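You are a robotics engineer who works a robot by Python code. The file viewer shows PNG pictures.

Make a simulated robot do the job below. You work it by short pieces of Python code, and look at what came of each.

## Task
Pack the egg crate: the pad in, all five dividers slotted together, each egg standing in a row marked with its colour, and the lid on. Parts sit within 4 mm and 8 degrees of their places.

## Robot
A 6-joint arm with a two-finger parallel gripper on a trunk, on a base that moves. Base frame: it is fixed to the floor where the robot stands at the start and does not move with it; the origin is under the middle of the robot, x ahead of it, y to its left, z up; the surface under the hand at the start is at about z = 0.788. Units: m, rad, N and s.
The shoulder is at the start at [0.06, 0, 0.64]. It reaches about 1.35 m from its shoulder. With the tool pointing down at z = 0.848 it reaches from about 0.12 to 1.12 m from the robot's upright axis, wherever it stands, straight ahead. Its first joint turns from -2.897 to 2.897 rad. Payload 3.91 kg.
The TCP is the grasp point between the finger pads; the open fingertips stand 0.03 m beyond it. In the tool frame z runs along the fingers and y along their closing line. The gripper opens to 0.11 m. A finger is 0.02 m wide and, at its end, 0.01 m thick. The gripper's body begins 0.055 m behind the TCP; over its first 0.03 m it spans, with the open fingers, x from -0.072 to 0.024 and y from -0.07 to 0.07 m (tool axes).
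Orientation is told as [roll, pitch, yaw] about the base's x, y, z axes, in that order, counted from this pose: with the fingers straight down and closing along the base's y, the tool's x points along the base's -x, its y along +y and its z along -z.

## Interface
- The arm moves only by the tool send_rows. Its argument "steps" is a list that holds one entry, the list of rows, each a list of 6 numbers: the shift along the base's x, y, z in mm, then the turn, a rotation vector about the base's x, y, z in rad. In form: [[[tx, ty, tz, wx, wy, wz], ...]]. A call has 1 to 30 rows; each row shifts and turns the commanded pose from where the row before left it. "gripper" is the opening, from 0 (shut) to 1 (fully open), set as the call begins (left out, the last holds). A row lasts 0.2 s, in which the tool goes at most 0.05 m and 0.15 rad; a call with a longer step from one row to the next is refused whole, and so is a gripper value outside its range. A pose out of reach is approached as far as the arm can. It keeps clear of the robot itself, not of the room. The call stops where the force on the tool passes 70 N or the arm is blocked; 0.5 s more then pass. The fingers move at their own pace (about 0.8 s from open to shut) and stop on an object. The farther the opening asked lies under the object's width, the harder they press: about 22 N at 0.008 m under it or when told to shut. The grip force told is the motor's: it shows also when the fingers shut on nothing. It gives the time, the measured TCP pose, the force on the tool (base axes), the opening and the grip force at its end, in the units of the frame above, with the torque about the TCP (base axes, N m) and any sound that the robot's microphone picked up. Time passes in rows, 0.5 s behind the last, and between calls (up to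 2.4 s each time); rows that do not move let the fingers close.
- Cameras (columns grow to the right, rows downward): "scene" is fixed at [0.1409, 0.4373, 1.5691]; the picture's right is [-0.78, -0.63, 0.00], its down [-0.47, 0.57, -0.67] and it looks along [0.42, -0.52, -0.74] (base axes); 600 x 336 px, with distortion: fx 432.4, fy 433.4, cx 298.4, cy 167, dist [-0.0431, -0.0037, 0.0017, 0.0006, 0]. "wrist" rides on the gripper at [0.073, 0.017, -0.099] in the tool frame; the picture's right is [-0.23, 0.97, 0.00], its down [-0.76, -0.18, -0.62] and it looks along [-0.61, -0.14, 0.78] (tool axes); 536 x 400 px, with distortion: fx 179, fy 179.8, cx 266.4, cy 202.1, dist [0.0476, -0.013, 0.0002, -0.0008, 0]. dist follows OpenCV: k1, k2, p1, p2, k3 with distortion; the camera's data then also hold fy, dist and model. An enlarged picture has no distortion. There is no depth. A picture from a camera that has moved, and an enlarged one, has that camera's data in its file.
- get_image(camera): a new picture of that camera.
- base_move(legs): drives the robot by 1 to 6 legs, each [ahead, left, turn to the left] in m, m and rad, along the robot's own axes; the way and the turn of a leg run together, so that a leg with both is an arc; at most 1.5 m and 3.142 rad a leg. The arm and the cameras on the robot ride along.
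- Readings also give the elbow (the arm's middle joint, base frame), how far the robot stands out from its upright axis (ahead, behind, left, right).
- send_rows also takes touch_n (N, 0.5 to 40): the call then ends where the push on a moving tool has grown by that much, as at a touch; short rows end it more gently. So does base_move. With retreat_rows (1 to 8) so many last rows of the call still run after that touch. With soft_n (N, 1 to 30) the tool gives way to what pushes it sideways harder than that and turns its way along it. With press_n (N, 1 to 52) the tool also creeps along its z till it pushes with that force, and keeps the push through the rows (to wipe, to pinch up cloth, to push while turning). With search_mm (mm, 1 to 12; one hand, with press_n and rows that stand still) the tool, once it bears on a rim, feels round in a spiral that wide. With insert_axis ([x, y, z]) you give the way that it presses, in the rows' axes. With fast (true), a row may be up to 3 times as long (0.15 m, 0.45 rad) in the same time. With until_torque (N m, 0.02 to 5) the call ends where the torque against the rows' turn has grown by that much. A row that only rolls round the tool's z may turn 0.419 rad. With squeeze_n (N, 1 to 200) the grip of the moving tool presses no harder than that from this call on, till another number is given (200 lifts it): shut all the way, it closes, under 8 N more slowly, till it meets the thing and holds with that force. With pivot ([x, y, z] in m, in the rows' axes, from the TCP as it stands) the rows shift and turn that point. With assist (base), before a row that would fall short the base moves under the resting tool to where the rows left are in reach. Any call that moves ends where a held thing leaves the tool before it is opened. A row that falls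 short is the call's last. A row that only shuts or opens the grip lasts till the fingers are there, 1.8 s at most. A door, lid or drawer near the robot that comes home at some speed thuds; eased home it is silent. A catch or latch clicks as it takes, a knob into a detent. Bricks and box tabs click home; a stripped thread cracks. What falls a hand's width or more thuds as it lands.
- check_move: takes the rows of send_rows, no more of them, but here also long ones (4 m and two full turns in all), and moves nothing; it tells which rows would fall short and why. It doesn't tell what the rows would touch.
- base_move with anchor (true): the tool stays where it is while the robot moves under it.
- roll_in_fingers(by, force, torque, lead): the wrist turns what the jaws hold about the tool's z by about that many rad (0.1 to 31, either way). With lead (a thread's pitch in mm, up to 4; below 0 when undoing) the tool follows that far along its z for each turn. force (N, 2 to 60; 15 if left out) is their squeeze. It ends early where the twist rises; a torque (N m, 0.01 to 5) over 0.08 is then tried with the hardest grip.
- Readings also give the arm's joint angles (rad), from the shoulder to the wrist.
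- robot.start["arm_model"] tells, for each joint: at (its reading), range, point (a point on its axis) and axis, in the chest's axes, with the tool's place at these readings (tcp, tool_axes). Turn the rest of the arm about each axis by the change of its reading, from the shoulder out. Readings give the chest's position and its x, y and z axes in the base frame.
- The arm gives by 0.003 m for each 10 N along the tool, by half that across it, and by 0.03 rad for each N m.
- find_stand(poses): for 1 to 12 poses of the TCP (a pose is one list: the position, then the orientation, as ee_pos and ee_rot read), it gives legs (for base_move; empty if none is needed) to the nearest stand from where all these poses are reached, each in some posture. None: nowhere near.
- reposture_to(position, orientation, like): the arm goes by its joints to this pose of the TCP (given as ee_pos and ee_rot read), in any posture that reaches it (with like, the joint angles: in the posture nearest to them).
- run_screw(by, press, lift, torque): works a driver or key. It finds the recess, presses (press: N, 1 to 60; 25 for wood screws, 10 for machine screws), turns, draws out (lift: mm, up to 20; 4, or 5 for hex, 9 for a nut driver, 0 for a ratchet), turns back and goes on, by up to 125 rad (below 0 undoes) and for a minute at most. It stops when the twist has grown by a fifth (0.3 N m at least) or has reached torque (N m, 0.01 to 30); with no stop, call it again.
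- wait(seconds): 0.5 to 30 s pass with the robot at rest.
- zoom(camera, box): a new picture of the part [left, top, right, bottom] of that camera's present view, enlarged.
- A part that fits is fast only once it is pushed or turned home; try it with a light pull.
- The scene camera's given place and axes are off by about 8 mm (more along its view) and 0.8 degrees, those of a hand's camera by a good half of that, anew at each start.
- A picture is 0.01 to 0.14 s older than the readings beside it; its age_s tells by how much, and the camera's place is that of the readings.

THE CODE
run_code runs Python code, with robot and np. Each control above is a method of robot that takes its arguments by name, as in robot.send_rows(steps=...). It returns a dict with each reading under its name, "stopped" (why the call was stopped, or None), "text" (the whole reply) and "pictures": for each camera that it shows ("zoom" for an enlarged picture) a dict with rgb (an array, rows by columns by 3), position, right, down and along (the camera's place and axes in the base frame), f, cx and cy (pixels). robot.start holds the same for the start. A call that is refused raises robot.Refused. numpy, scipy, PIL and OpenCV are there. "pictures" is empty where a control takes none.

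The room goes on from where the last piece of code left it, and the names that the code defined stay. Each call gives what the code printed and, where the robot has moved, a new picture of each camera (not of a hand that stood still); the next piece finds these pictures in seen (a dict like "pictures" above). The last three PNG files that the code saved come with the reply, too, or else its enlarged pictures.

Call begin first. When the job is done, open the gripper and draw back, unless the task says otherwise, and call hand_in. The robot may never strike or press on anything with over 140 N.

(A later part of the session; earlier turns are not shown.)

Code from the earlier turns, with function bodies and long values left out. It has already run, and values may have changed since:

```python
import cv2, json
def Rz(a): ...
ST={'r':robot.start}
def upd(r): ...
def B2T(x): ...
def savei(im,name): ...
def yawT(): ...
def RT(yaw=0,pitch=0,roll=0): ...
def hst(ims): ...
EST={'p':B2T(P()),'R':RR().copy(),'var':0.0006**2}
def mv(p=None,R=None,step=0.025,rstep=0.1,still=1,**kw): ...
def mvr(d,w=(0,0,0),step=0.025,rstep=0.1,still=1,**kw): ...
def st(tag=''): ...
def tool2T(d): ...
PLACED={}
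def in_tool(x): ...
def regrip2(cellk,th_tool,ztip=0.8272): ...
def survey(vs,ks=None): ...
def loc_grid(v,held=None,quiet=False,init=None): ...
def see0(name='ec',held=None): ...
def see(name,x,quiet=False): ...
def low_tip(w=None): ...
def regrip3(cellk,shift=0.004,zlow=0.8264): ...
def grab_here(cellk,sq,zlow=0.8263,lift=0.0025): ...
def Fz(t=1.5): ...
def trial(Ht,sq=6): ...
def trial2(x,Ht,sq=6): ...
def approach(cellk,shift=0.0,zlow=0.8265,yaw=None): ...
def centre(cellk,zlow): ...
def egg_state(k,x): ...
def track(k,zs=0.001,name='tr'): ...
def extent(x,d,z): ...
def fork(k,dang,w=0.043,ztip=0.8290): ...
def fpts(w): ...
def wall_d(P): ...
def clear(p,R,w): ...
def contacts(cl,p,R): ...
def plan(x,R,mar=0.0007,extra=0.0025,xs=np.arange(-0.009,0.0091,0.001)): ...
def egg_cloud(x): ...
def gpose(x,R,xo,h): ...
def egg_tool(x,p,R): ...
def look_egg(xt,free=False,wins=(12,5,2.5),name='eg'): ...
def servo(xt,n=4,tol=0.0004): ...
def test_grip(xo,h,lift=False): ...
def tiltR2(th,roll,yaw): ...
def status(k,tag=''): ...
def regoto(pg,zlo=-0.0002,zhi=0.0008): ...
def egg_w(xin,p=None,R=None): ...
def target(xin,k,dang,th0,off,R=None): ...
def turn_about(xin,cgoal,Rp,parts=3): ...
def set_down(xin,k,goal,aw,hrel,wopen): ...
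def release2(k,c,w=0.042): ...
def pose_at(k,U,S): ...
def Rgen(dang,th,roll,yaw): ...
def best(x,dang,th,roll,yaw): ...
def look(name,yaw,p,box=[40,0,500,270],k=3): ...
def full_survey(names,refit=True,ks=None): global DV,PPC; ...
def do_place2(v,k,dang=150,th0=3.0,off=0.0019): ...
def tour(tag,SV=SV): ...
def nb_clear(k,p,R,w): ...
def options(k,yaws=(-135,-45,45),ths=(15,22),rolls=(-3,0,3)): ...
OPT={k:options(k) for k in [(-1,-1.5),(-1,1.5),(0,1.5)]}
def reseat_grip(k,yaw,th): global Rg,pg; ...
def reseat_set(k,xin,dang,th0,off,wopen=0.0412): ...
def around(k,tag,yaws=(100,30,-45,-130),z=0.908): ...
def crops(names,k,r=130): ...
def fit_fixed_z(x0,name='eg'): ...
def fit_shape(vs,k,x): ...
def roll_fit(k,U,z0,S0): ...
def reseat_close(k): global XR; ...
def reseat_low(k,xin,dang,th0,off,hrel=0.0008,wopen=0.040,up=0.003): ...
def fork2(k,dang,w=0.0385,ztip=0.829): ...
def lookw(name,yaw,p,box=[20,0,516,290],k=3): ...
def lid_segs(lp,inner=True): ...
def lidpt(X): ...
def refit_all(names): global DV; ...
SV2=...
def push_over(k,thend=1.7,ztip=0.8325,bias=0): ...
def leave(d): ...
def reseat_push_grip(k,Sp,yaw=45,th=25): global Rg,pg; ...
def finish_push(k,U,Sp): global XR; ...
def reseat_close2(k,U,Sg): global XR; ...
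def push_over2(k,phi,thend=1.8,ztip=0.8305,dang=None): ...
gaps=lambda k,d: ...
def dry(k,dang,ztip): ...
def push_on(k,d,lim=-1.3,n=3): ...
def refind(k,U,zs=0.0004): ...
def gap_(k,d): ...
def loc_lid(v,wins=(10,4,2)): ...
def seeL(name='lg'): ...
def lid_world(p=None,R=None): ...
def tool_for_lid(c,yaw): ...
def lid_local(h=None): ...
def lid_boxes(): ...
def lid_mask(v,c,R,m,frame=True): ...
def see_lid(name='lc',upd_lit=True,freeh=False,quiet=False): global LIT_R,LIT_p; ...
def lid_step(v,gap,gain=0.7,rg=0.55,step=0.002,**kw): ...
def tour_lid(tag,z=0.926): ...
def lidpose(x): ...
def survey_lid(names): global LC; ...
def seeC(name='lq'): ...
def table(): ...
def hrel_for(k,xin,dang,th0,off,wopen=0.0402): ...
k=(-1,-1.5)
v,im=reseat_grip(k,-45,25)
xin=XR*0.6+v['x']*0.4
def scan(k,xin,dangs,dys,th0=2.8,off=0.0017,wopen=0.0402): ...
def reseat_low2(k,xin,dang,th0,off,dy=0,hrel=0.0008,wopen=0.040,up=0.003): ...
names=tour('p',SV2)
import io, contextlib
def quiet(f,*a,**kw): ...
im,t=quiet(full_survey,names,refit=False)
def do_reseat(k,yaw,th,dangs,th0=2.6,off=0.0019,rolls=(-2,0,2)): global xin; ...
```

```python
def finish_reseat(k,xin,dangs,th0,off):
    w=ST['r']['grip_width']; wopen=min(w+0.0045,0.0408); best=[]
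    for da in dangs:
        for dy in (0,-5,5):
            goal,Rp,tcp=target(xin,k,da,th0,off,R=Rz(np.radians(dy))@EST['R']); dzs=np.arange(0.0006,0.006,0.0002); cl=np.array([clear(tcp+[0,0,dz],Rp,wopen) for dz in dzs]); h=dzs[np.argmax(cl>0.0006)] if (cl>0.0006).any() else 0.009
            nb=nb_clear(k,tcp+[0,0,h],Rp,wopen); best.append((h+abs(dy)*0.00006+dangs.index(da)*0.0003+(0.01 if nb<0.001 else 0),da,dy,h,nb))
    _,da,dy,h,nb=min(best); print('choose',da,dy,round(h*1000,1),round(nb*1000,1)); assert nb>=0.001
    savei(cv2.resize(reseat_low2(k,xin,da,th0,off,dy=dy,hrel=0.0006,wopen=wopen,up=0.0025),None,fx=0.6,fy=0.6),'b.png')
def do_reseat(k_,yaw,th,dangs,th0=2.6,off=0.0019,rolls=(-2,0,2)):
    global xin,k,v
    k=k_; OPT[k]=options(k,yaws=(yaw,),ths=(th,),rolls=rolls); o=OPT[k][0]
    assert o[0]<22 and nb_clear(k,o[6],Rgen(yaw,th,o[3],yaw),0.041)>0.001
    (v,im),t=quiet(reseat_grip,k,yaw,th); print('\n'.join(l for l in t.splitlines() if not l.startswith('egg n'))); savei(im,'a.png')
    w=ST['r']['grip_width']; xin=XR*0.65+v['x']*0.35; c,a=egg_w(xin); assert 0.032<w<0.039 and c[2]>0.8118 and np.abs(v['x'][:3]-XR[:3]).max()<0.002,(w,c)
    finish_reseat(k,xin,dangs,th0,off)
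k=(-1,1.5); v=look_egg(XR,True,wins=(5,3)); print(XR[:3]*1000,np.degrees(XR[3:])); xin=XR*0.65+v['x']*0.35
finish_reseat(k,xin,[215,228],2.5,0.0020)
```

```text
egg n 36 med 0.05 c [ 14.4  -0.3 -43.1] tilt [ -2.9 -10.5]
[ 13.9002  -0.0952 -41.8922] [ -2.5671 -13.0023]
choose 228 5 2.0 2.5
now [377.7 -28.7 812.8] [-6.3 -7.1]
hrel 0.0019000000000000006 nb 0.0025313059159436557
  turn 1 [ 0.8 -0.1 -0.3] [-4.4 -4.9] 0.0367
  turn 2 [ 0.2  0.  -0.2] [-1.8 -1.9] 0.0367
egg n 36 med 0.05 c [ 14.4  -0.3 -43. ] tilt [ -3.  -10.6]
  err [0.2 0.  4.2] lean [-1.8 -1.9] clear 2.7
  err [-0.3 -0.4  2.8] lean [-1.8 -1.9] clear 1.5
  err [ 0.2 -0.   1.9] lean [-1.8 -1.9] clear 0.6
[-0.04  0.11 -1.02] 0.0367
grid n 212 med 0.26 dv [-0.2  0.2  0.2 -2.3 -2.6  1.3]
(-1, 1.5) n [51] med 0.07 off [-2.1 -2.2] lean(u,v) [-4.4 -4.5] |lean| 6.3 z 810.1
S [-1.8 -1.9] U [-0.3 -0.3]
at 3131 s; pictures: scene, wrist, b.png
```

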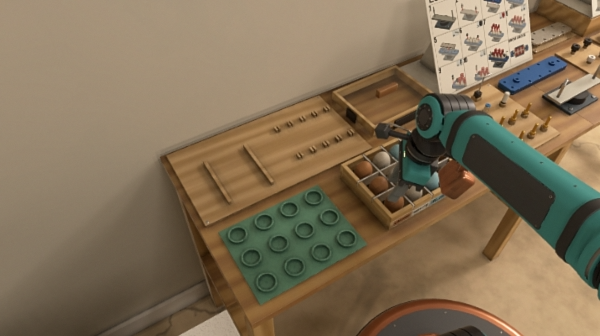

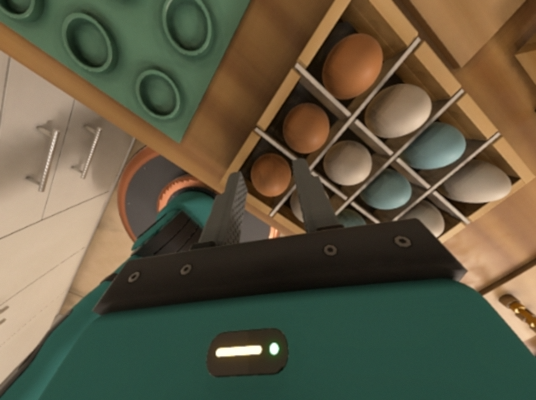

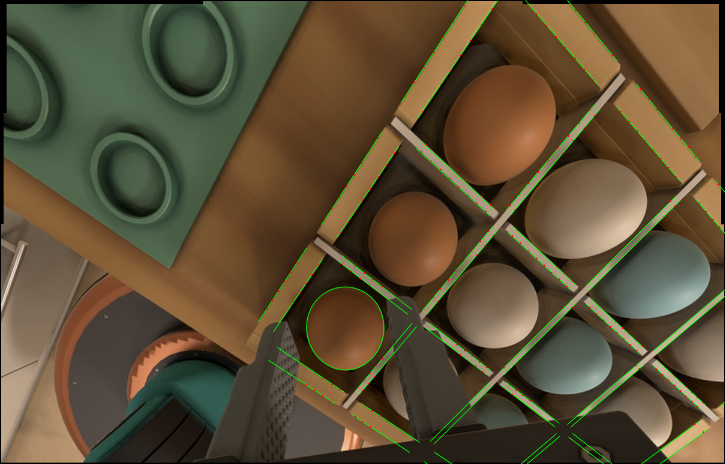

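```python
do_reseat((0,1.5),-135,22,[222,232],th0=2.5,off=0.0019)
```

```text
(0, 1.5) yaw -135 th 22 roll 0 [17.  17.6] xo 11 h 11.8 w 39.0 nb 5.9
trim [-1.4  1.4 -0.1]
 p-pg [-0.4 -0.2 26.7] clear 24.1 pred [ 23.2  -0.1 -67.3] w 0.0405 sc 140 rerr [-4.  0. -1.]
 p-pg [-0.1 -0.4  7.6] clear 5.1 pred [ 16.2  -0.4 -49.5] w 0.0405 sc 125 rerr [-3.  1. -1.]
 p-pg [-0.1 -0.1  0.2] clear 0.6 pred [ 13.6  -0.1 -42.5] w 0.0405 sc 120 rerr [-3.  1. -1.]
free [ 0.04 -0.21  0.17]
  model [ 13.6  -0.1 -42.5] [ -0.7 -13.6]
 rollfit n 41 med 0.32 S [-1.9 -1.7] in tool [ 13.8  -0.3 -42.5] [ -0.2 -13.1]
closed 0.0364 [-0.19  0.87 -0.06] 6.4
 rollfit n 33 med 0.4 S [-1.7 -1.8] in tool [ 14.    0.1 -42.3] [ -0.7 -13.2]
0.0364 [ 0.05  0.02 -0.47]
0.0364 [ 0.01 -0.24 -0.58]
egg [433.7 -28.6 812.2] [-7.1 -9.2]
choose 222 5 1.0 2.7
now [433.7 -28.7 812.9] [-6.  -7.4]
hrel 0.001 nb 0.0026687796629155727
  turn 1 [-0.3  0.7 -0.2] [-3.9 -4.8] 0.0364
  turn 2 [ 0.5 -0.8  0.2] [-1.9 -1.6] 0.0364
egg n 37 med 0.03 c [ 14.2  -0.  -42.9] tilt [ -1.4 -10.7]
  err [-0.1  0.2  1.1] lean [-1.8 -1.7] clear 0.6
[-0.19 -0.06 -0.28] 0.0364
grid n 154 med 0.26 dv [-0.8  0.3  0.4  0.1 -0.4  1.1]
(0, 1.5) n [49] med 0.08 off [-2.2 -1.7] lean(u,v) [-3.4 -3.5] |lean| 4.8 z 811.1
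S [-2.  -1.4] U [-0.8 -0.2]
at 3164 s; pictures: scene, wrist, a.png, b.png
```

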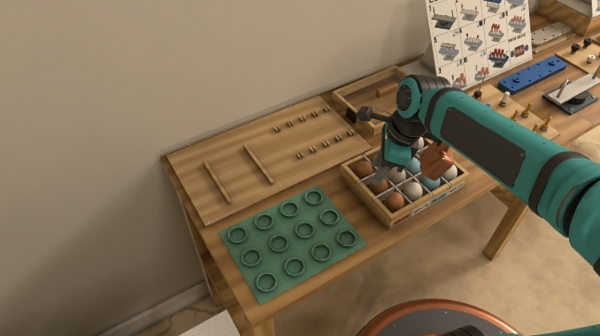

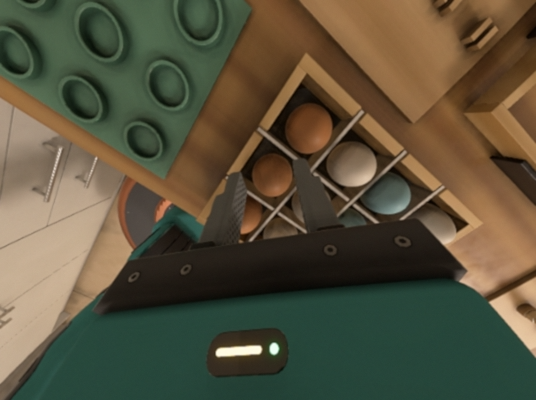

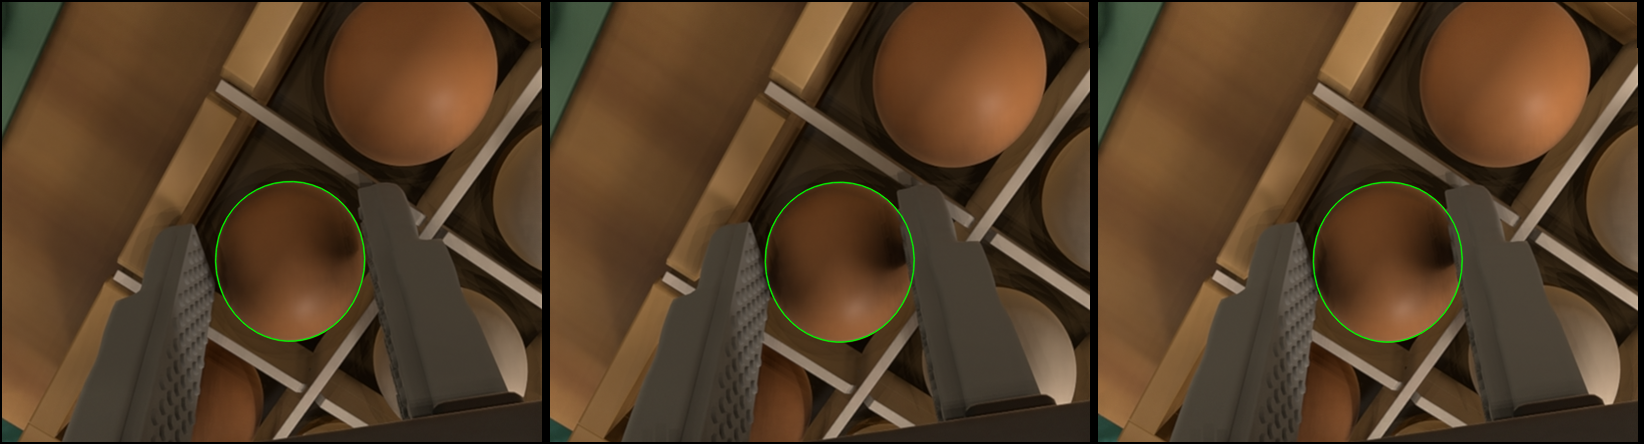

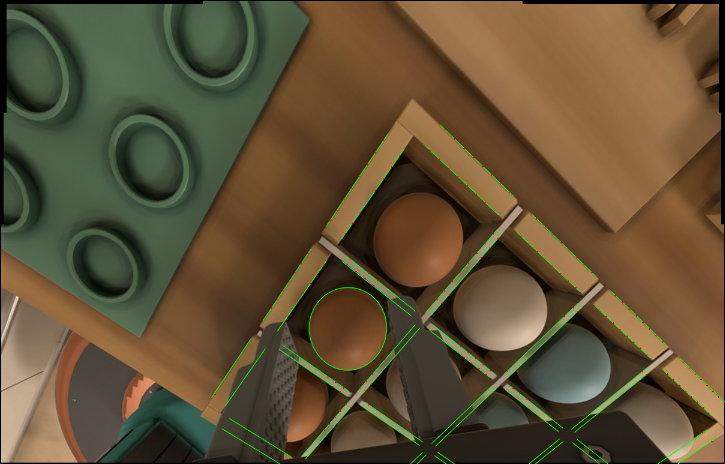

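```python
do_reseat((1,1.5),-135,22,[228,235],th0=2.5,off=0.0017)
```

```text
(1, 1.5) yaw -135 th 22 roll 0 [17.6 17. ] xo 11 h 11.8 w 39.0 nb 17.7
trim [2.  0.6 3.6]
 p-pg [-0.7  1.4 24.8] clear 22.2 pred [ 23.7   1.8 -65. ] w 0.0403 sc 61 rerr [3. 3. 2.]
 p-pg [-0.6 -0.5  9. ] clear 6.3 pred [ 16.6   0.3 -50.9] w 0.0403 sc 56 rerr [2. 3. 2.]
 p-pg [-0.   0.2 -0.3] clear 0.8 pred [ 13.9   0.4 -41.9] w 0.0403 sc 52 rerr [2. 2. 2.]
free [-0.15  0.07  0.03]
  model [ 13.9   0.4 -41.9] [  0.8 -14.4]
 rollfit n 41 med 0.44 S [-1.2 -1.7] in tool [ 14.5   0.7 -42. ] [  1.  -14.1]
closed 0.0365 [ 0.11  0.18 -0.04] 6.2
 rollfit n 34 med 0.65 S [-1.2 -1.5] in tool [ 14.4   0.4 -41.9] [  1.3 -14.4]
0.0365 [-0.1  -0.04 -0.34]
0.0365 [ 0.08 -0.09 -0.66]
egg [490.1 -26.5 813.6] [-6.6 -8.8]
choose 228 -5 1.2 18.9
now [490.2 -26.8 814.2] [-6.2 -6. ]
hrel 0.0011000000000000003 nb 0.01883439087445959
  turn 1 [-0.4 -0.5 -1.3] [-4.  -4.2] 0.0365
  turn 2 [ 1.2 -0.1  1.2] [-2.  -1.6] 0.0365
egg n 36 med 0.04 c [ 14.5   0.  -42.6] tilt [ -1.1 -11.3]
  err [-0.7 -0.1  2.1] lean [-2.  -1.6] clear 1.5
  err [ 0.2 -0.1  2.1] lean [-2.  -1.6] clear 1.5
  err [-0.2  0.2  0.7] lean [-2.  -1.5] clear 0.2
  err [-0.1  0.3  0.8] lean [-2.  -1.5] clear 0.1
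  err [ 0.2 -0.4  1.6] lean [-2.  -1.6] clear 1.2
  err [-0.2 -0.3  1.2] lean [-2.  -1.6] clear 0.7
[-0.12 -0.17 -0.62] 0.0365
grid n 72 med 0.24 dv [-0.7 -0.9  0.1 -0.2  0.3 -0.4]
(1, 1.5) n [47] med 0.1 off [-2.3 -2. ] lean(u,v) [-4.9 -7.9] |lean| 9.3 z 810.2
S [-2.  -1.4] U [-0.3  1.3]
at 3203 s; pictures: scene, wrist, a.png, b.png
```

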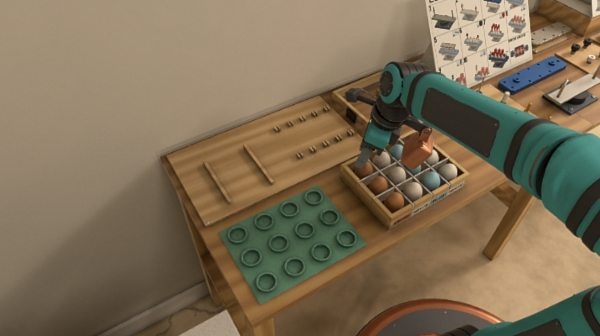

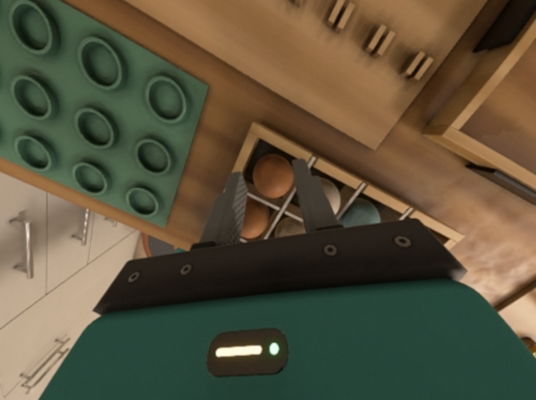

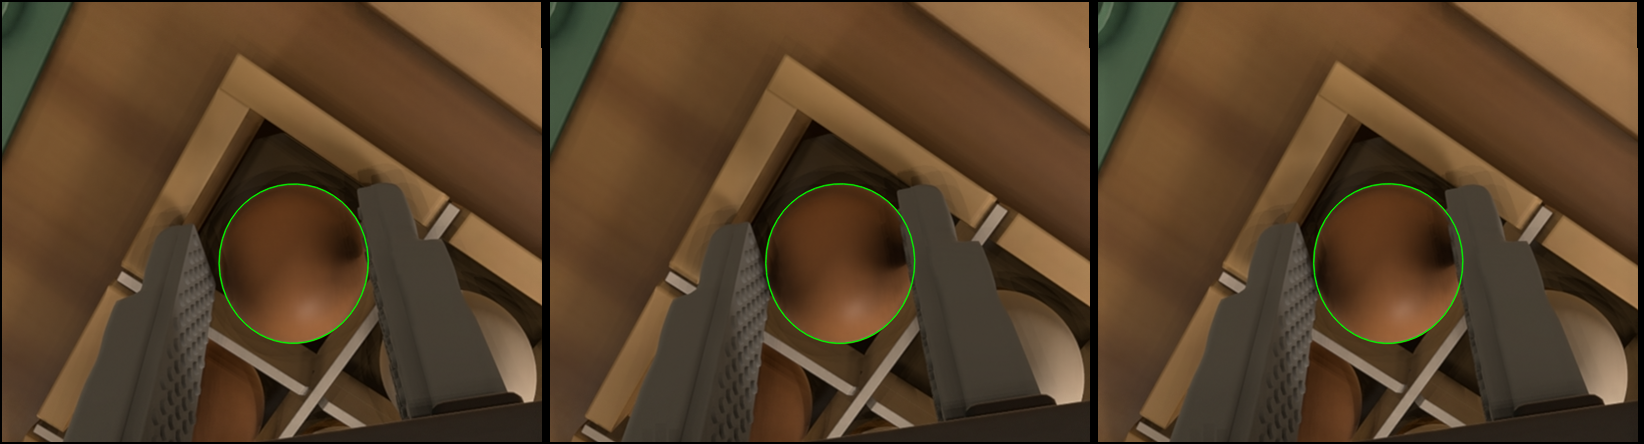

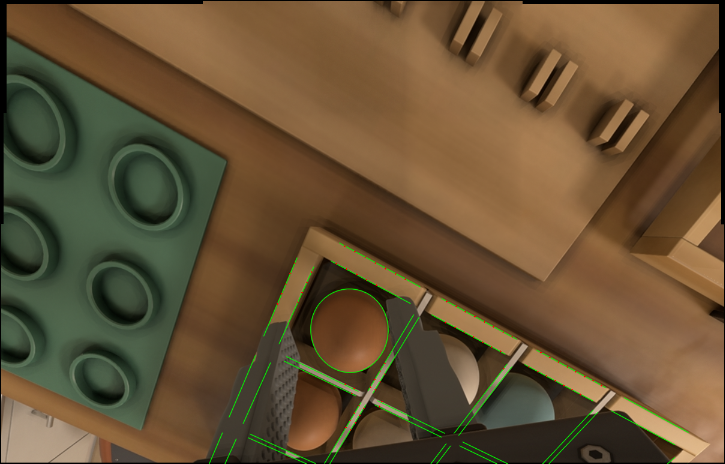

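```python
def sv(rev=False):
    global names
    if EST['p'][2]<0.91: mvr([0,0,0.912-EST['p'][2]],step=0.01)
    S_=SV2[::-1] if yawT()<-30 else SV2
    names=tour('p',S_)
    _,t=quiet(refit_all,names); print('\n'.join(t.splitlines()[-6:]))
    im,t=quiet(full_survey,names,refit=False); print([ (l.split(']')[1].split()[0]) for l in t.splitlines() if l.startswith('(')]); savei(im,'sv.png'); table()
sv()
```

```text
L 771 0.25 shift -0.01 in crate [-27.9   0.   -0.5] yaw 5.0
  L 715 0.23 shift 0.46 in crate [28.3  0.  -0.5] yaw 1.4
  S 479 0.24 shift -0.05 in crate [  0.  -55.6  -0.5] yaw 2.8
  S 565 0.35 shift -0.07 in crate [ 0.  -0.3 -0.5] yaw 3.3
  S 449 0.25 shift -0.02 in crate [ 0.  55.5 -0.5] yaw 3.4
crate moved [ 0.2 -0.2  0. ] -0.4
['0.21', '0.21', '0.19', '0.22', '0.24', '0.22', '0.23', '0.19', '0.16', '0.26', '0.18', '0.23']
(-1, 1.5) lean 5.2 dir 225 S [-1.6 -2. ] 2.5 230 U [-0.4 -0.7] hole [ 0.8 -0.7] off 3.1 mid 3.6
(0, 1.5) lean 4.2 dir 214 S [-1.8 -1.6] 2.4 222 U [-0.6 -0.8] hole [ 0.8 -0.6] off 2.6 mid 3.0
(1, 1.5) lean 7.4 dir 231 S [-1.8 -1.7] 2.5 223 U [-0.3  0.3] hole [ 0.8 -0.4] off 2.9 mid 3.5
(-1, 0.5) lean 5.3 dir 224 S [-1.9 -1.4] 2.4 215 U [-0.6 -0.1] hole [ 1.  -0.7] off 2.6 mid 3.1
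(0, 0.5) lean 4.7 dir 215 S [-1.8 -1.4] 2.3 218 U [-0.5 -0.5] hole [ 1.  -0.6] off 2.4 mid 2.8
(1, 0.5) lean 5.6 dir 243 S [-1.  -1.9] 2.2 243 U [-0.1 -0.2] hole [ 1.  -0.4] off 2.7 mid 3.2
(-1, -0.5) lean 6.0 dir 257 S [-0.9 -2.3] 2.4 248 U [-0.4 -0.3] hole [ 1.1 -0.7] off 3.4 mid 3.9
(0, -0.5) lean 7.0 dir 57 S [0.4 2. ] 2.0 77 U [-0.9  0. ] hole [ 1.1 -0.6] off 2.6 mid 3.2
(1, -0.5) lean 5.4 dir 137 S [-1.3  3. ] 3.3 114 U [0.  1.8] hole [ 1.1 -0.4] off 2.9 mid 3.3
(-1, -1.5) lean 6.2 dir 205 S [-2.7 -1.2] 3.0 204 U [-0.8 -0.3] hole [ 1.3 -0.7] off 2.8 mid 3.3
(0, -1.5) lean 4.0 dir 127 S [-1.2  1.9] 2.3 123 U [-0.4  0.8] hole [ 1.3 -0.6] off 1.5 mid 1.9
(1, -1.5) lean 8.4 dir 295 S [ 0.1 -1.9] 1.9 273 U [-1.1  0.7] hole [ 1.3 -0.4] off 3.3 mid 4.1
at 3226 s; pictures: scene, wrist, sv.png
```

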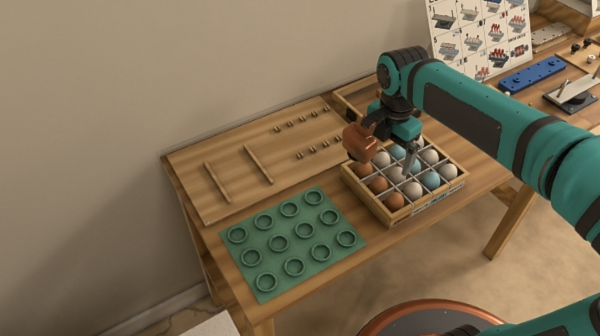

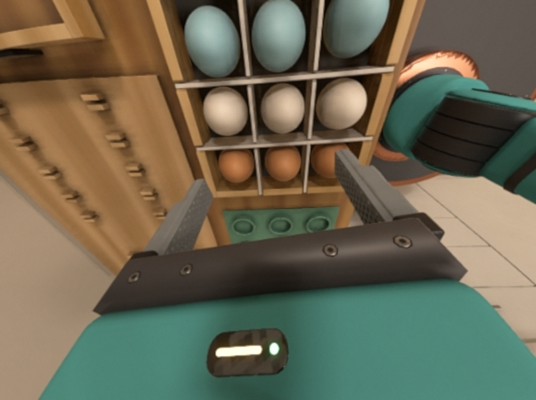

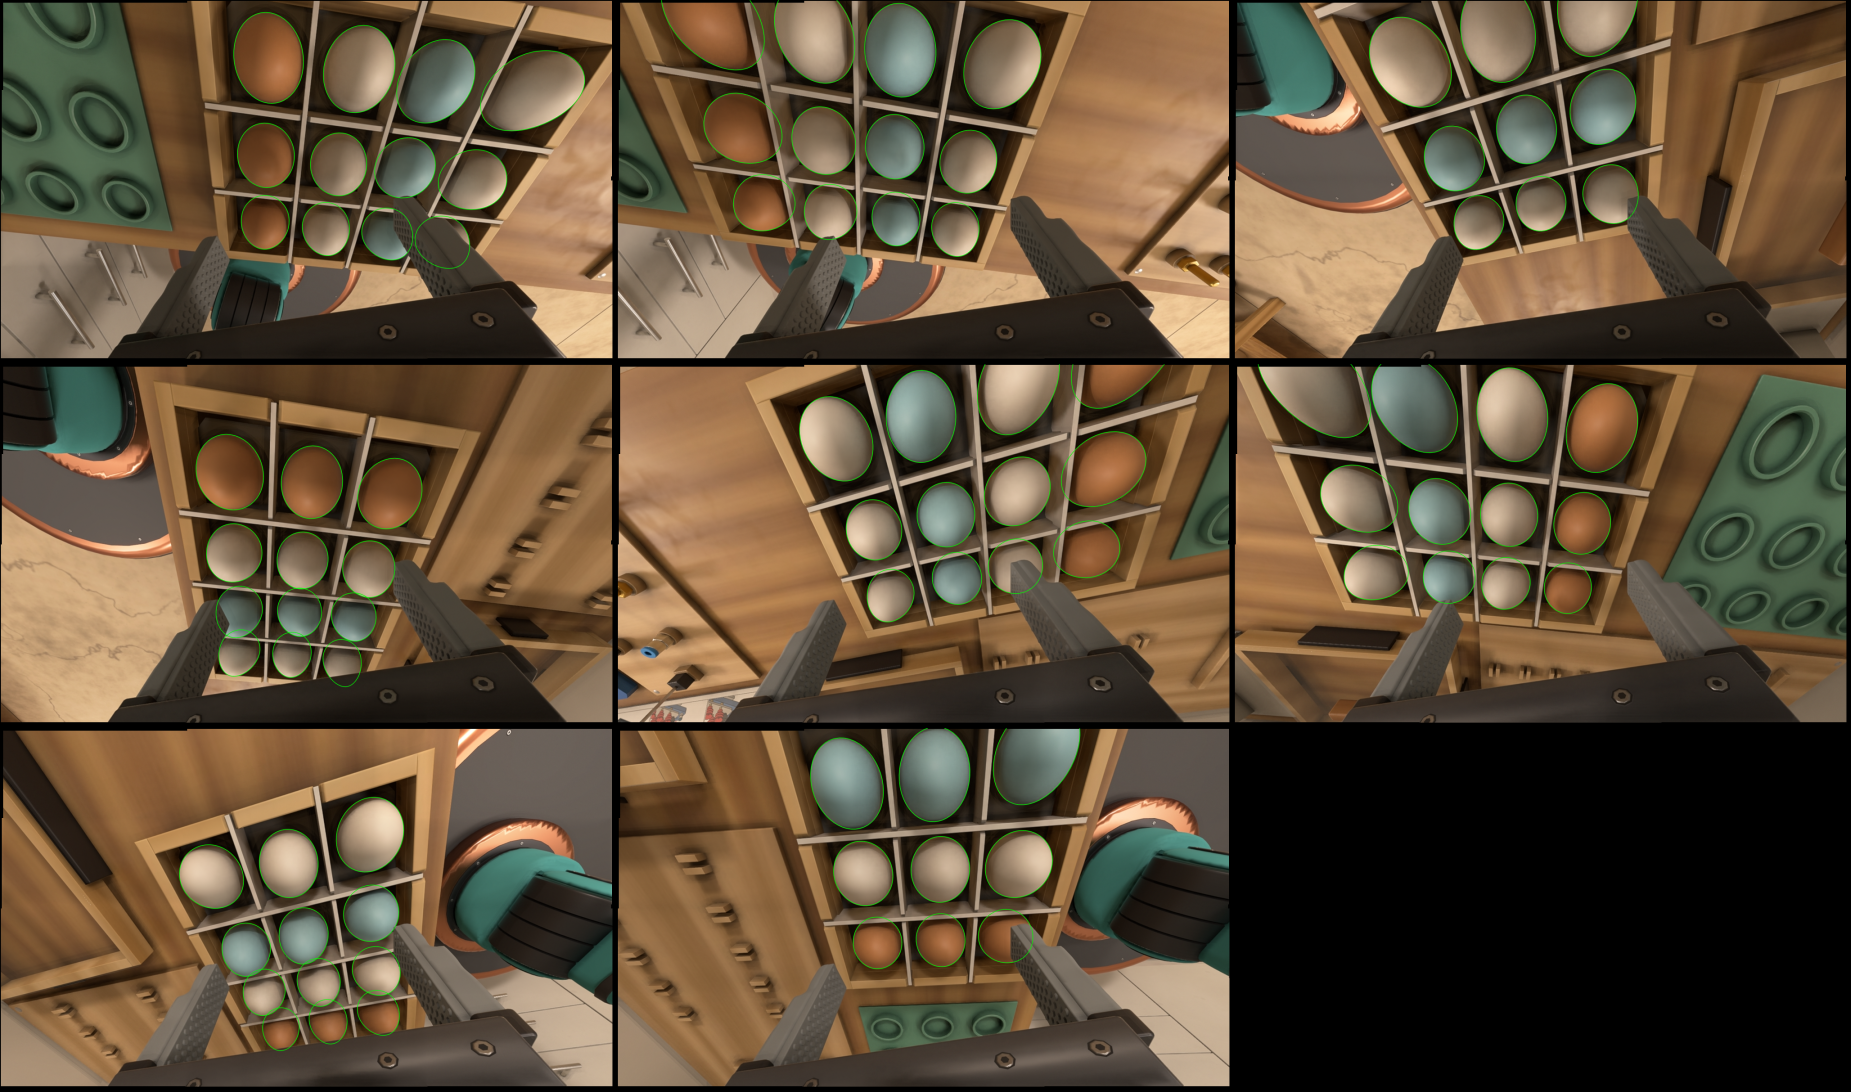

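```python
do_reseat((1,1.5),-135,22,[222,228],th0=2.4,off=0.0022)
```

```text
(1, 1.5) yaw -135 th 22 roll 0 [16.5 17.1] xo 11 h 11.4 w 39.2 nb 17.3
trim [ 1.5 -2.8 -2.5]
 p-pg [ 1.2 -0.4 25.8] clear 22.7 pred [ 24.3  -1.1 -65.5] w 0.0403 sc 65 rerr [ 3. -1. -2.]
 p-pg [-0.7 -1.1  8. ] clear 4.8 pred [ 15.8  -0.4 -49.6] w 0.0403 sc 61 rerr [ 3. -2. -3.]
 p-pg [ 0.1 -0.7 -0.5] clear 0.1 pred [ 13.4  -0.7 -41.5] w 0.0403 sc 56 rerr [ 3. -2. -3.]
free [ 0.09 -0.04  0.09]
  model [ 13.4  -0.7 -41.5] [ -0.8 -14.9]
 rollfit n 40 med 0.26 S [-1.9 -1.7] in tool [ 13.5  -0.8 -41.5] [ -0.7 -14.8]
closed 0.0364 [0.44 0.07 0.02] 6.4
 rollfit n 34 med 0.37 S [-1.8 -2. ] in tool [ 13.5   0.1 -41.3] [ -1.3 -14.3]
0.0364 [0.08 0.12 0.06]
0.0364 [-0.05  0.08 -0.42]
egg [490.4 -27.7 811.3] [-6.3 -9.8]
choose 222 5 2.0 18.6
now [490.5 -27.8 812.2] [-5.  -7.7]
hrel 0.0020000000000000005 nb 0.018607633976321248
  turn 1 [0.1 0.  1. ] [-3.6 -4.6] 0.0364
  turn 2 [-0.6 -0.1 -0.3] [-1.8 -1.8] 0.0364
egg n 36 med 0.05 c [ 13.9  -0.1 -42.4] tilt [ -2.3 -11. ]
  err [0.4 0.4 2.5] lean [-1.7 -1.8] clear 1.1
  err [-0.   0.1  2.3] lean [-1.7 -1.7] clear 0.9
[ 0.28 -0.03 -0.71] 0.0364
grid n 72 med 0.46 dv [-0.1  0.8 -0.4  0.2  0.1 -0.4]
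(1, 1.5) n [48] med 0.09 off [-2.2 -1.8] lean(u,v) [-3.3 -4.7] |lean| 5.7 z 809.7
S [-2.  -1.5] U [-0.9  0.1]
at 3269 s; pictures: scene, wrist, a.png, b.png
```

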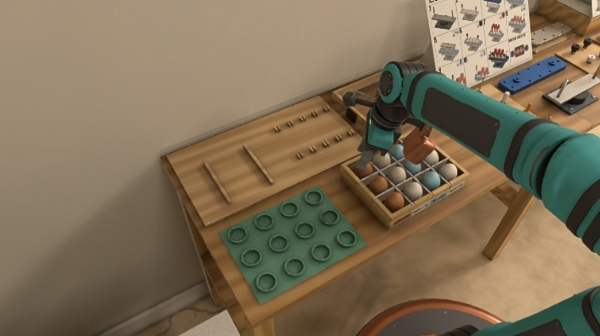

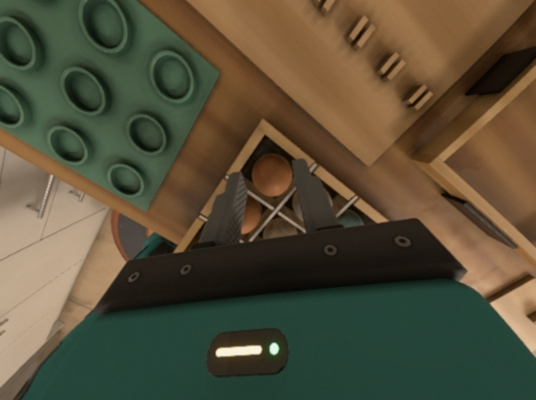

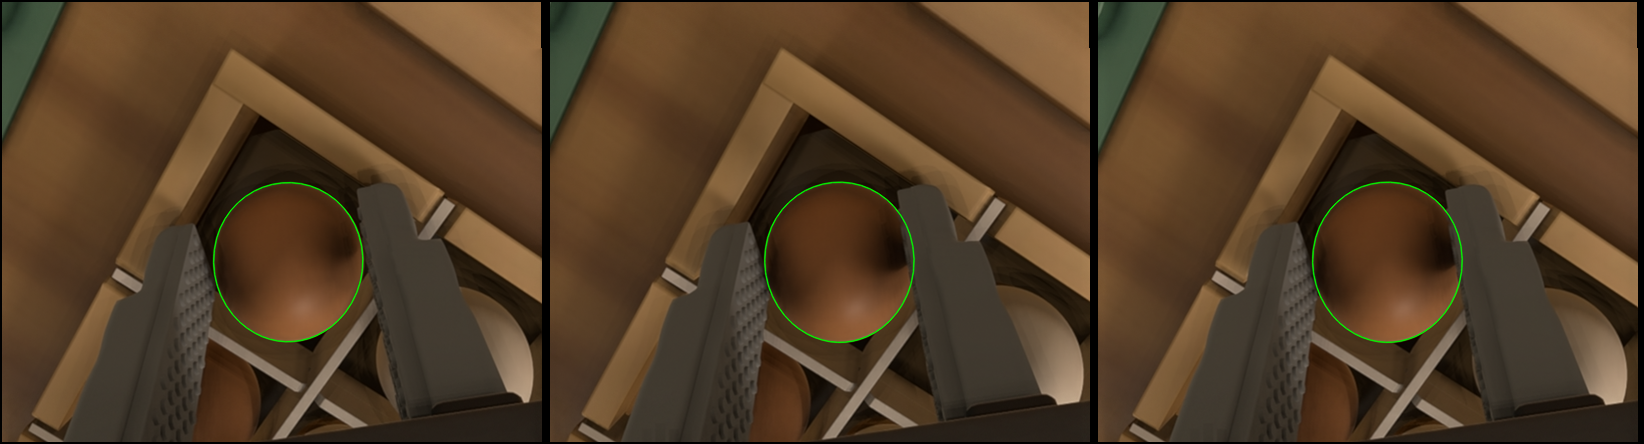

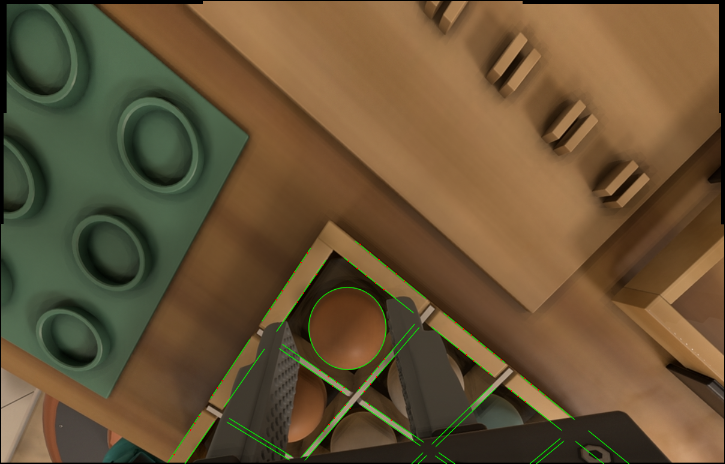

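```python
mvr([0,0,0.915-EST['p'][2]],step=0.01); mv(None,RT(-45))
k=(1,-1.5); dry(k,138,0.8315)
d,v=push_over2(k,165,thend=2.0,ztip=0.8315,dang=138); gap_(k,d); savei(v['im'],'a.png'); st()
```

```text
(1, -1.5) 138 0.8315 yaw 48 w 36.3 nb [np.float64(13.0), np.float64(11.1), np.float64(9.9)]
(1, -1.5) dang 138 w 36.3 nb [np.float64(13.0), np.float64(11.1), np.float64(9.9)]
trim [-4.3  1.2  0.9]
 rollfit n 33 med 0.11 S [ 0.1 -1.8] in tool [  1.8   1.6 -50.9] [ 7.5 -3.2]
  w 0.0366 gap 1.8 move [-4.3  6.1  2.7]
 rollfit n 33 med 0.27 S [-2.1 -0.4] in tool [ -0.4  -4.2 -54.2] [-0.1 -4.4]
  n [33] med 0.25 S [-1.9 -0.4] U [-0.6  0.7] lean [-3.9 -3.2] z 811.3 tool [-5.2  2.7] low 835.1 F [-0.3  0.2 -0.2]
   gap back -0.7 front 7.9 side 2.0
 est [ 488.2 -190.3  865.2] meas [ 488.5 -190.   864.9] rpyT [ -2.   4. 839.] F [-0.3  0.2 -0.2] Tq [-0.03  0.01 -0.01] w 0.0366 ff 0.1
at 3283 s; pictures: scene, wrist, a.png
```

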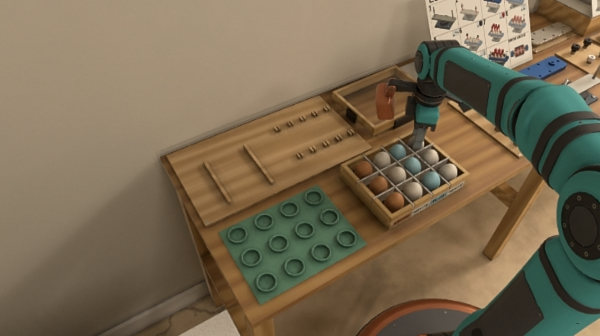

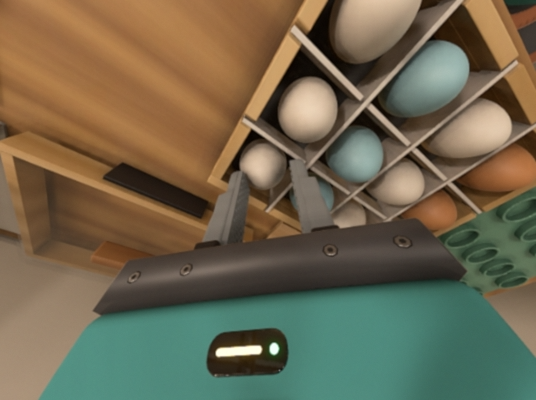

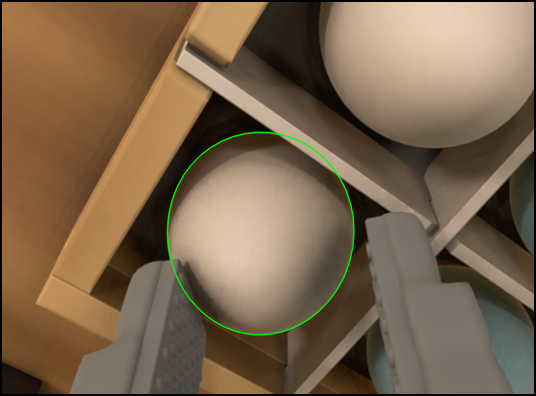

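```python
def guide(k,d,mvd,cond,n=4):
    ims=[]
    for i in range(n):
        r_=mvr(np.r_[mvd,0.0003],step=0.0007,still=2,touch_n=1.2); v=track(k,zs=0.0004); ims.append(cv2.resize(v['im'],None,fx=0.8,fy=0.8))
        S,U,lv=egg_state(k,PLACED[k]); F=B2T(ST['r'].get('mean force',ST['r']['contact_force']))
        if r_['stopped'] or cond(S,lv) or F[2]>0.9: break
    savei(hst(ims),'a.png')
guide(k,d,[-0.0002,0.0011],lambda S,lv: S[1]>0.0007)
```

```text
n [34] med 0.23 S [-1.9  0.5] U [-0.7  0.5] lean [-3.5  0. ] z 811.0 tool [-5.4  4.2] low 834.9 F [-0.3 -0.5  0.2]
  n [37] med 0.16 S [-1.8  0.3] U [-0.6  0.4] lean [-3.5 -0.4] z 810.9 tool [-4.6  5.3] low 835.6 F [-0.   0.3  0.4]
  n [37] med 0.13 S [-1.8  1.1] U [-0.7  0.3] lean [-3.   2.2] z 810.6 tool [-5.6  6.3] low 836.4 F [-0.2  0.1  0.1]
at 3286 s; pictures: scene, wrist, a.png
```

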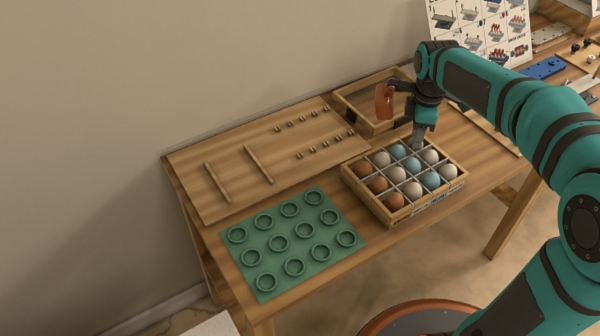

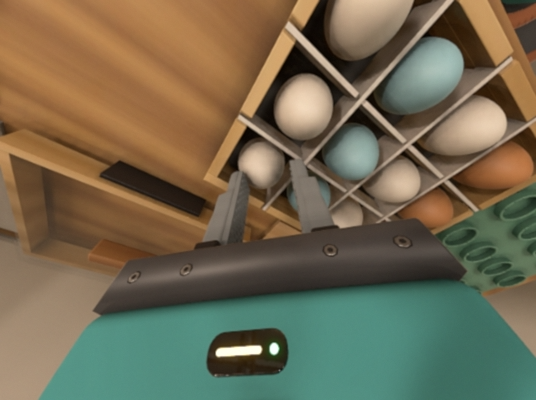

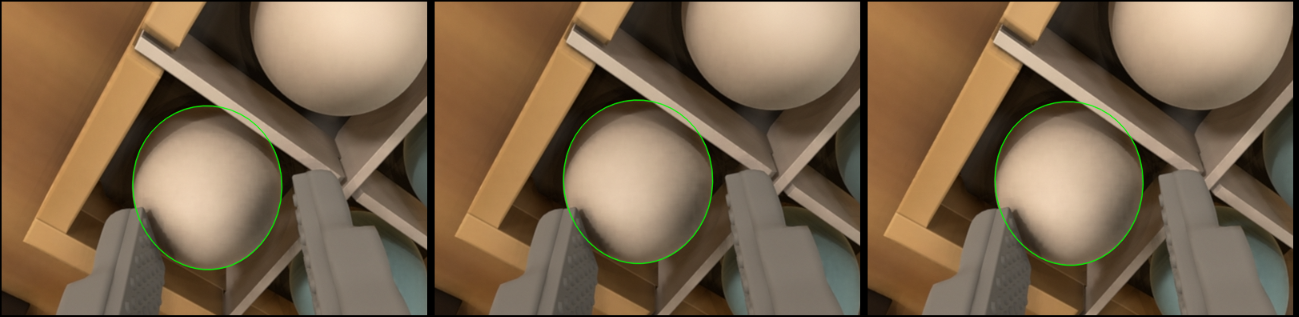

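```python
leave(d); upd(robot.wait(seconds=0.5)); v=track(k,zs=0.0004); im0=v['im']
k=(0,-0.5); dry(k,190,0.8315); dry(k,200,0.8315)
d,v=push_over2(k,150,thend=2.0,ztip=0.8318,dang=192); gap_(k,d); savei(hst([im0,v['im']]),'a.png'); st()
```

```text
n [52] med 0.24 S [-1.8  1.1] U [-0.5  0.6] lean [-4.   1.4] z 811.2 tool [-5.5  5.6] low 862.4 F [-0.  -0.3 -0.1]
(0, -0.5) 190 0.8315 yaw -80 w 36.5 nb [np.float64(5.8), np.float64(8.8), np.float64(4.9)]
(0, -0.5) 200 0.8315 yaw -70 w 36.3 nb [np.float64(5.2), np.float64(7.9), np.float64(4.3)]
(0, -0.5) dang 192 w 36.2 nb [np.float64(5.9), np.float64(9.0), np.float64(5.2)]
trim [ 0.1 -5.1  1. ]
 rollfit n 27 med 0.16 S [0.5 2. ] in tool [  1.   -0.8 -52.1] [-5.3 -4.7]
  w 0.0361 gap 1.7 move [-4.5 -3.8  1.9]
 rollfit n 38 med 0.15 S [-1.7  1.7] in tool [ -1.3   4.1 -53.6] [ 1.2 -5.3]
  n [37] med 0.09 S [-1.7  1.6] U [-0.7 -0.2] lean [-2.8  5.4] z 811.0 tool [-5.9 -0.1] low 834.5 F [0.  0.5 0.5]
   gap back -0.8 front 7.1 side -3.0
 est [ 431.1 -138.   864.6] meas [ 430.4 -139.   865.2] rpyT [    6.    -1. -1360.] F [0.  0.5 0.5] Tq [ 0.02 -0.02  0.  ] w 0.0361 ff 0.0
at 3300 s; pictures: scene, wrist, a.png
```

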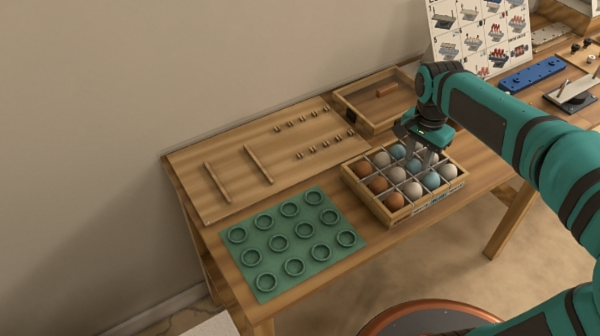

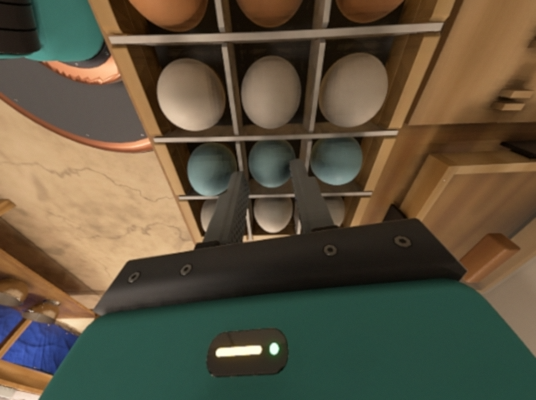

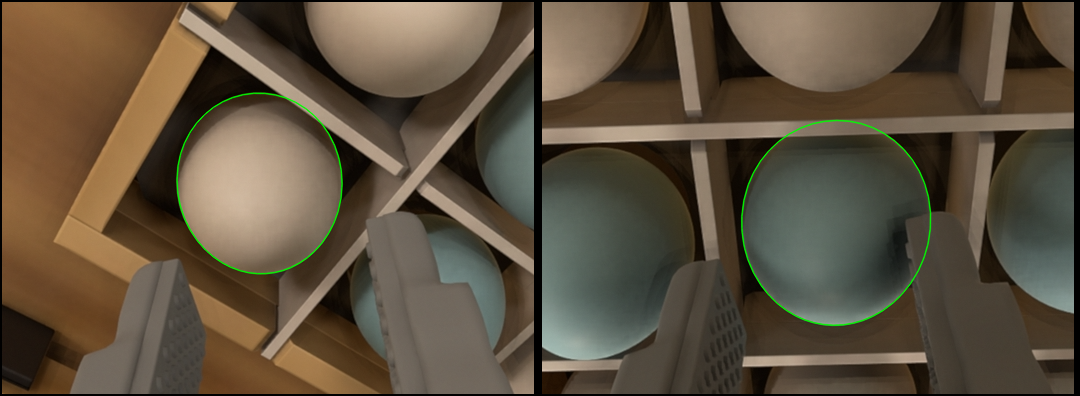

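```python
guide(k,d,[-0.0007,-0.0008],lambda S,lv: S[1]<0.0008,n=5)
```

```text
n [39] med 0.11 S [-1.8  1.5] U [-0.7 -0.3] lean [-3.   5.3] z 811.0 tool [-5.8 -1.2] low 834.5 F [0.2 0.2 0. ]
  n [39] med 0.07 S [-2.2  0.9] U [-0.8 -0.3] lean [-4.4  3.5] z 810.9 tool [-6.9 -1.7] low 834.5 F [ 0.3  0.2 -0.2]
  n [42] med 0.1 S [-2.3 -0.8] U [-0.8 -0.1] lean [-4.5 -2.2] z 810.8 tool [-7.7 -3.3] low 835.5 F [-0.  -0.5 -0.2]
at 3303 s; pictures: scene, wrist, a.png
```

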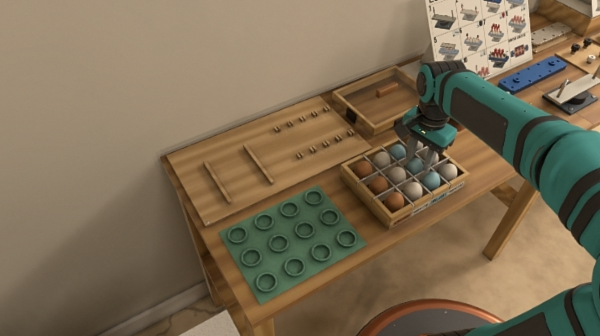

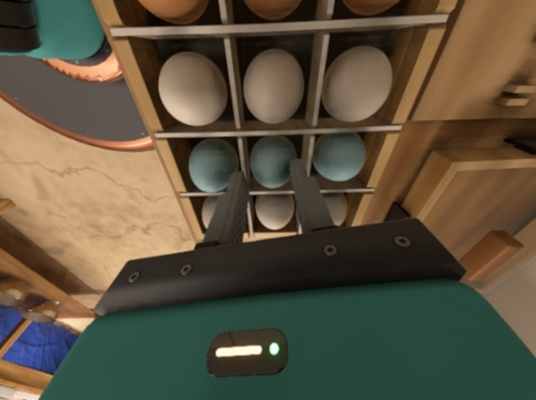

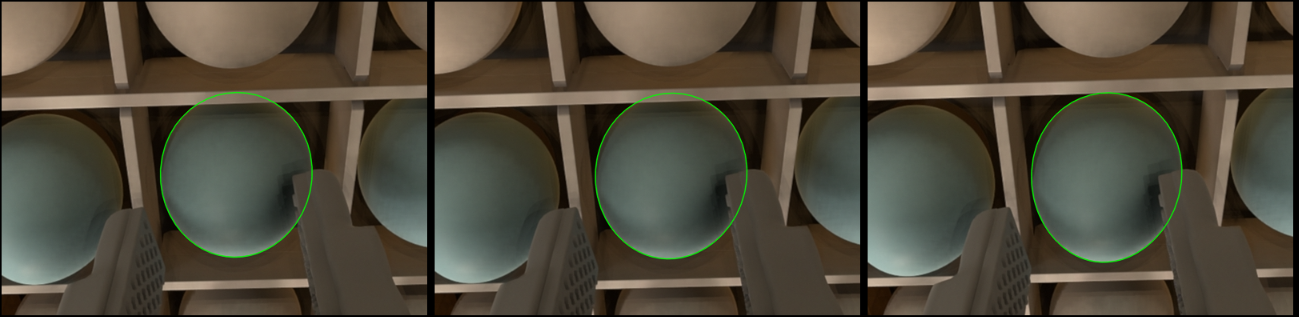

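```python
leave(d); upd(robot.wait(seconds=0.5)); v=track(k,zs=0.0004); im0=v['im']
k=(-1,-0.5); dry(k,160,0.8318); dry(k,150,0.8318)
d,v=push_over2(k,212,thend=4.3,ztip=0.8318,dang=155); gap_(k,d); savei(hst([im0,v['im']]),'a.png'); st()
```

```text
n [55] med 0.07 S [-2.2 -0.8] U [-0.7 -0.2] lean [-4.5 -1.9] z 810.8 tool [-6.9 -3.6] low 861.9 F [-0.1 -0.2  0.2]
(-1, -0.5) 160 0.8318 yaw 70 w 36.1 nb [np.float64(7.2), np.float64(10.9), np.float64(15.5)]
(-1, -0.5) 150 0.8318 yaw 60 w 36.1 nb [np.float64(9.1), np.float64(11.7), np.float64(15.9)]
(-1, -0.5) dang 155 w 36.1 nb [np.float64(7.7), np.float64(11.2), np.float64(15.6)]
trim [ 1.  -2.7  6.2]
 rollfit n 30 med 0.27 S [-1.  -2.1] in tool [  1.7   0.8 -52. ] [ 1.  -5.7]
  w 0.0361 gap 2.8 move [-1.6  2.5  0.9]
 rollfit n 31 med 0.23 S [-1.2 -1.9] in tool [  0.3  -4.1 -53.5] [-0.  -5.4]
  n [32] med 0.11 S [-1.2 -2.2] U [ 0.1 -0.9] lean [-3.6 -3.9] z 811.3 tool [-5.3 -0.9] low 834.5 F [0.1 0.5 0.2]
   gap back -0.9 front 6.8 side 1.5
 est [ 376.  -139.5  864.5] meas [ 375.7 -139.1  863.9] rpyT [  -2.   -2. 1141.] F [0.1 0.5 0.2] Tq [-0.01 -0.01  0.03] w 0.0361 ff 0.0
at 3317 s; pictures: scene, wrist, a.png
```

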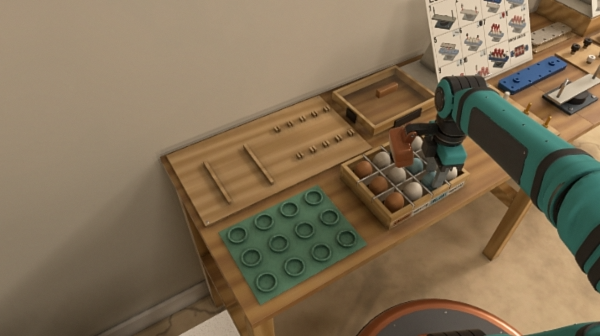

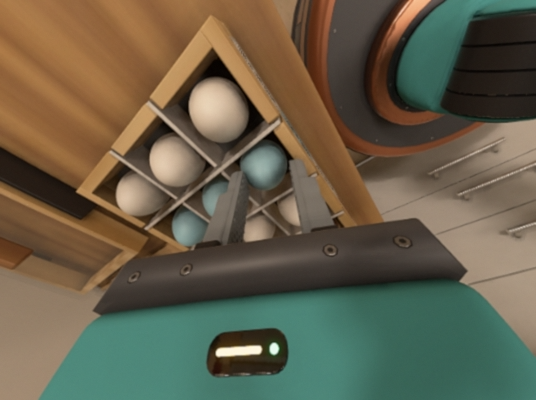

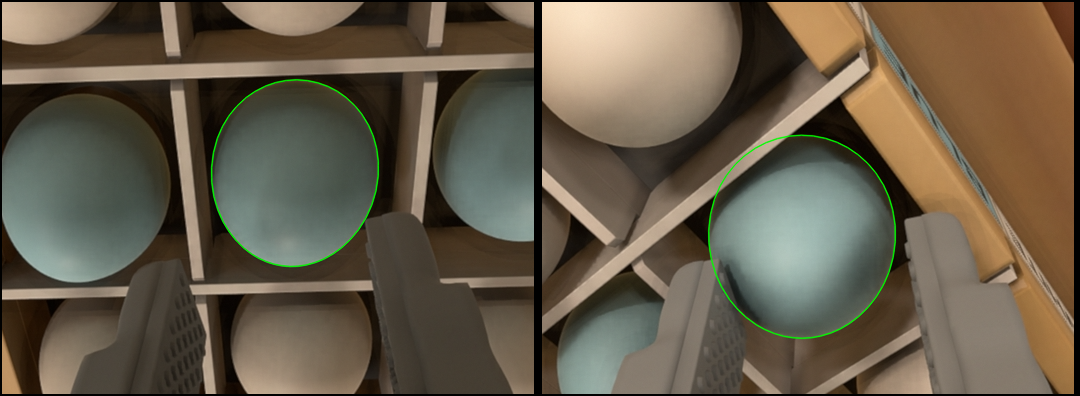

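```python
guide(k,d,[-0.0007,0.0007],lambda S,lv: S[1]>-0.0013,n=4)
```

```text
n [29] med 0.1 S [-1.9 -1.4] U [ 0.  -0.8] lean [-5.6 -1.8] z 811.1 tool [-6.2  0.6] low 834.1 F [ 0.3 -0.3  0.2]
  n [29] med 0.11 S [-1.9 -1.4] U [ 0.  -0.8] lean [-5.6 -1.9] z 811.1 tool [-6.2  0.6] low 834.1 F [-0.2 -0.2 -0. ]
  n [13] med 0.12 S [-2.4 -0.1] U [ 3.1 -1.1] lean [-16.   3.] z 811.3 tool [-6.9  1.5] low 834.4 F [ 0.1 -0.1  0.4]
at 3320 s; pictures: scene, wrist, a.png
```

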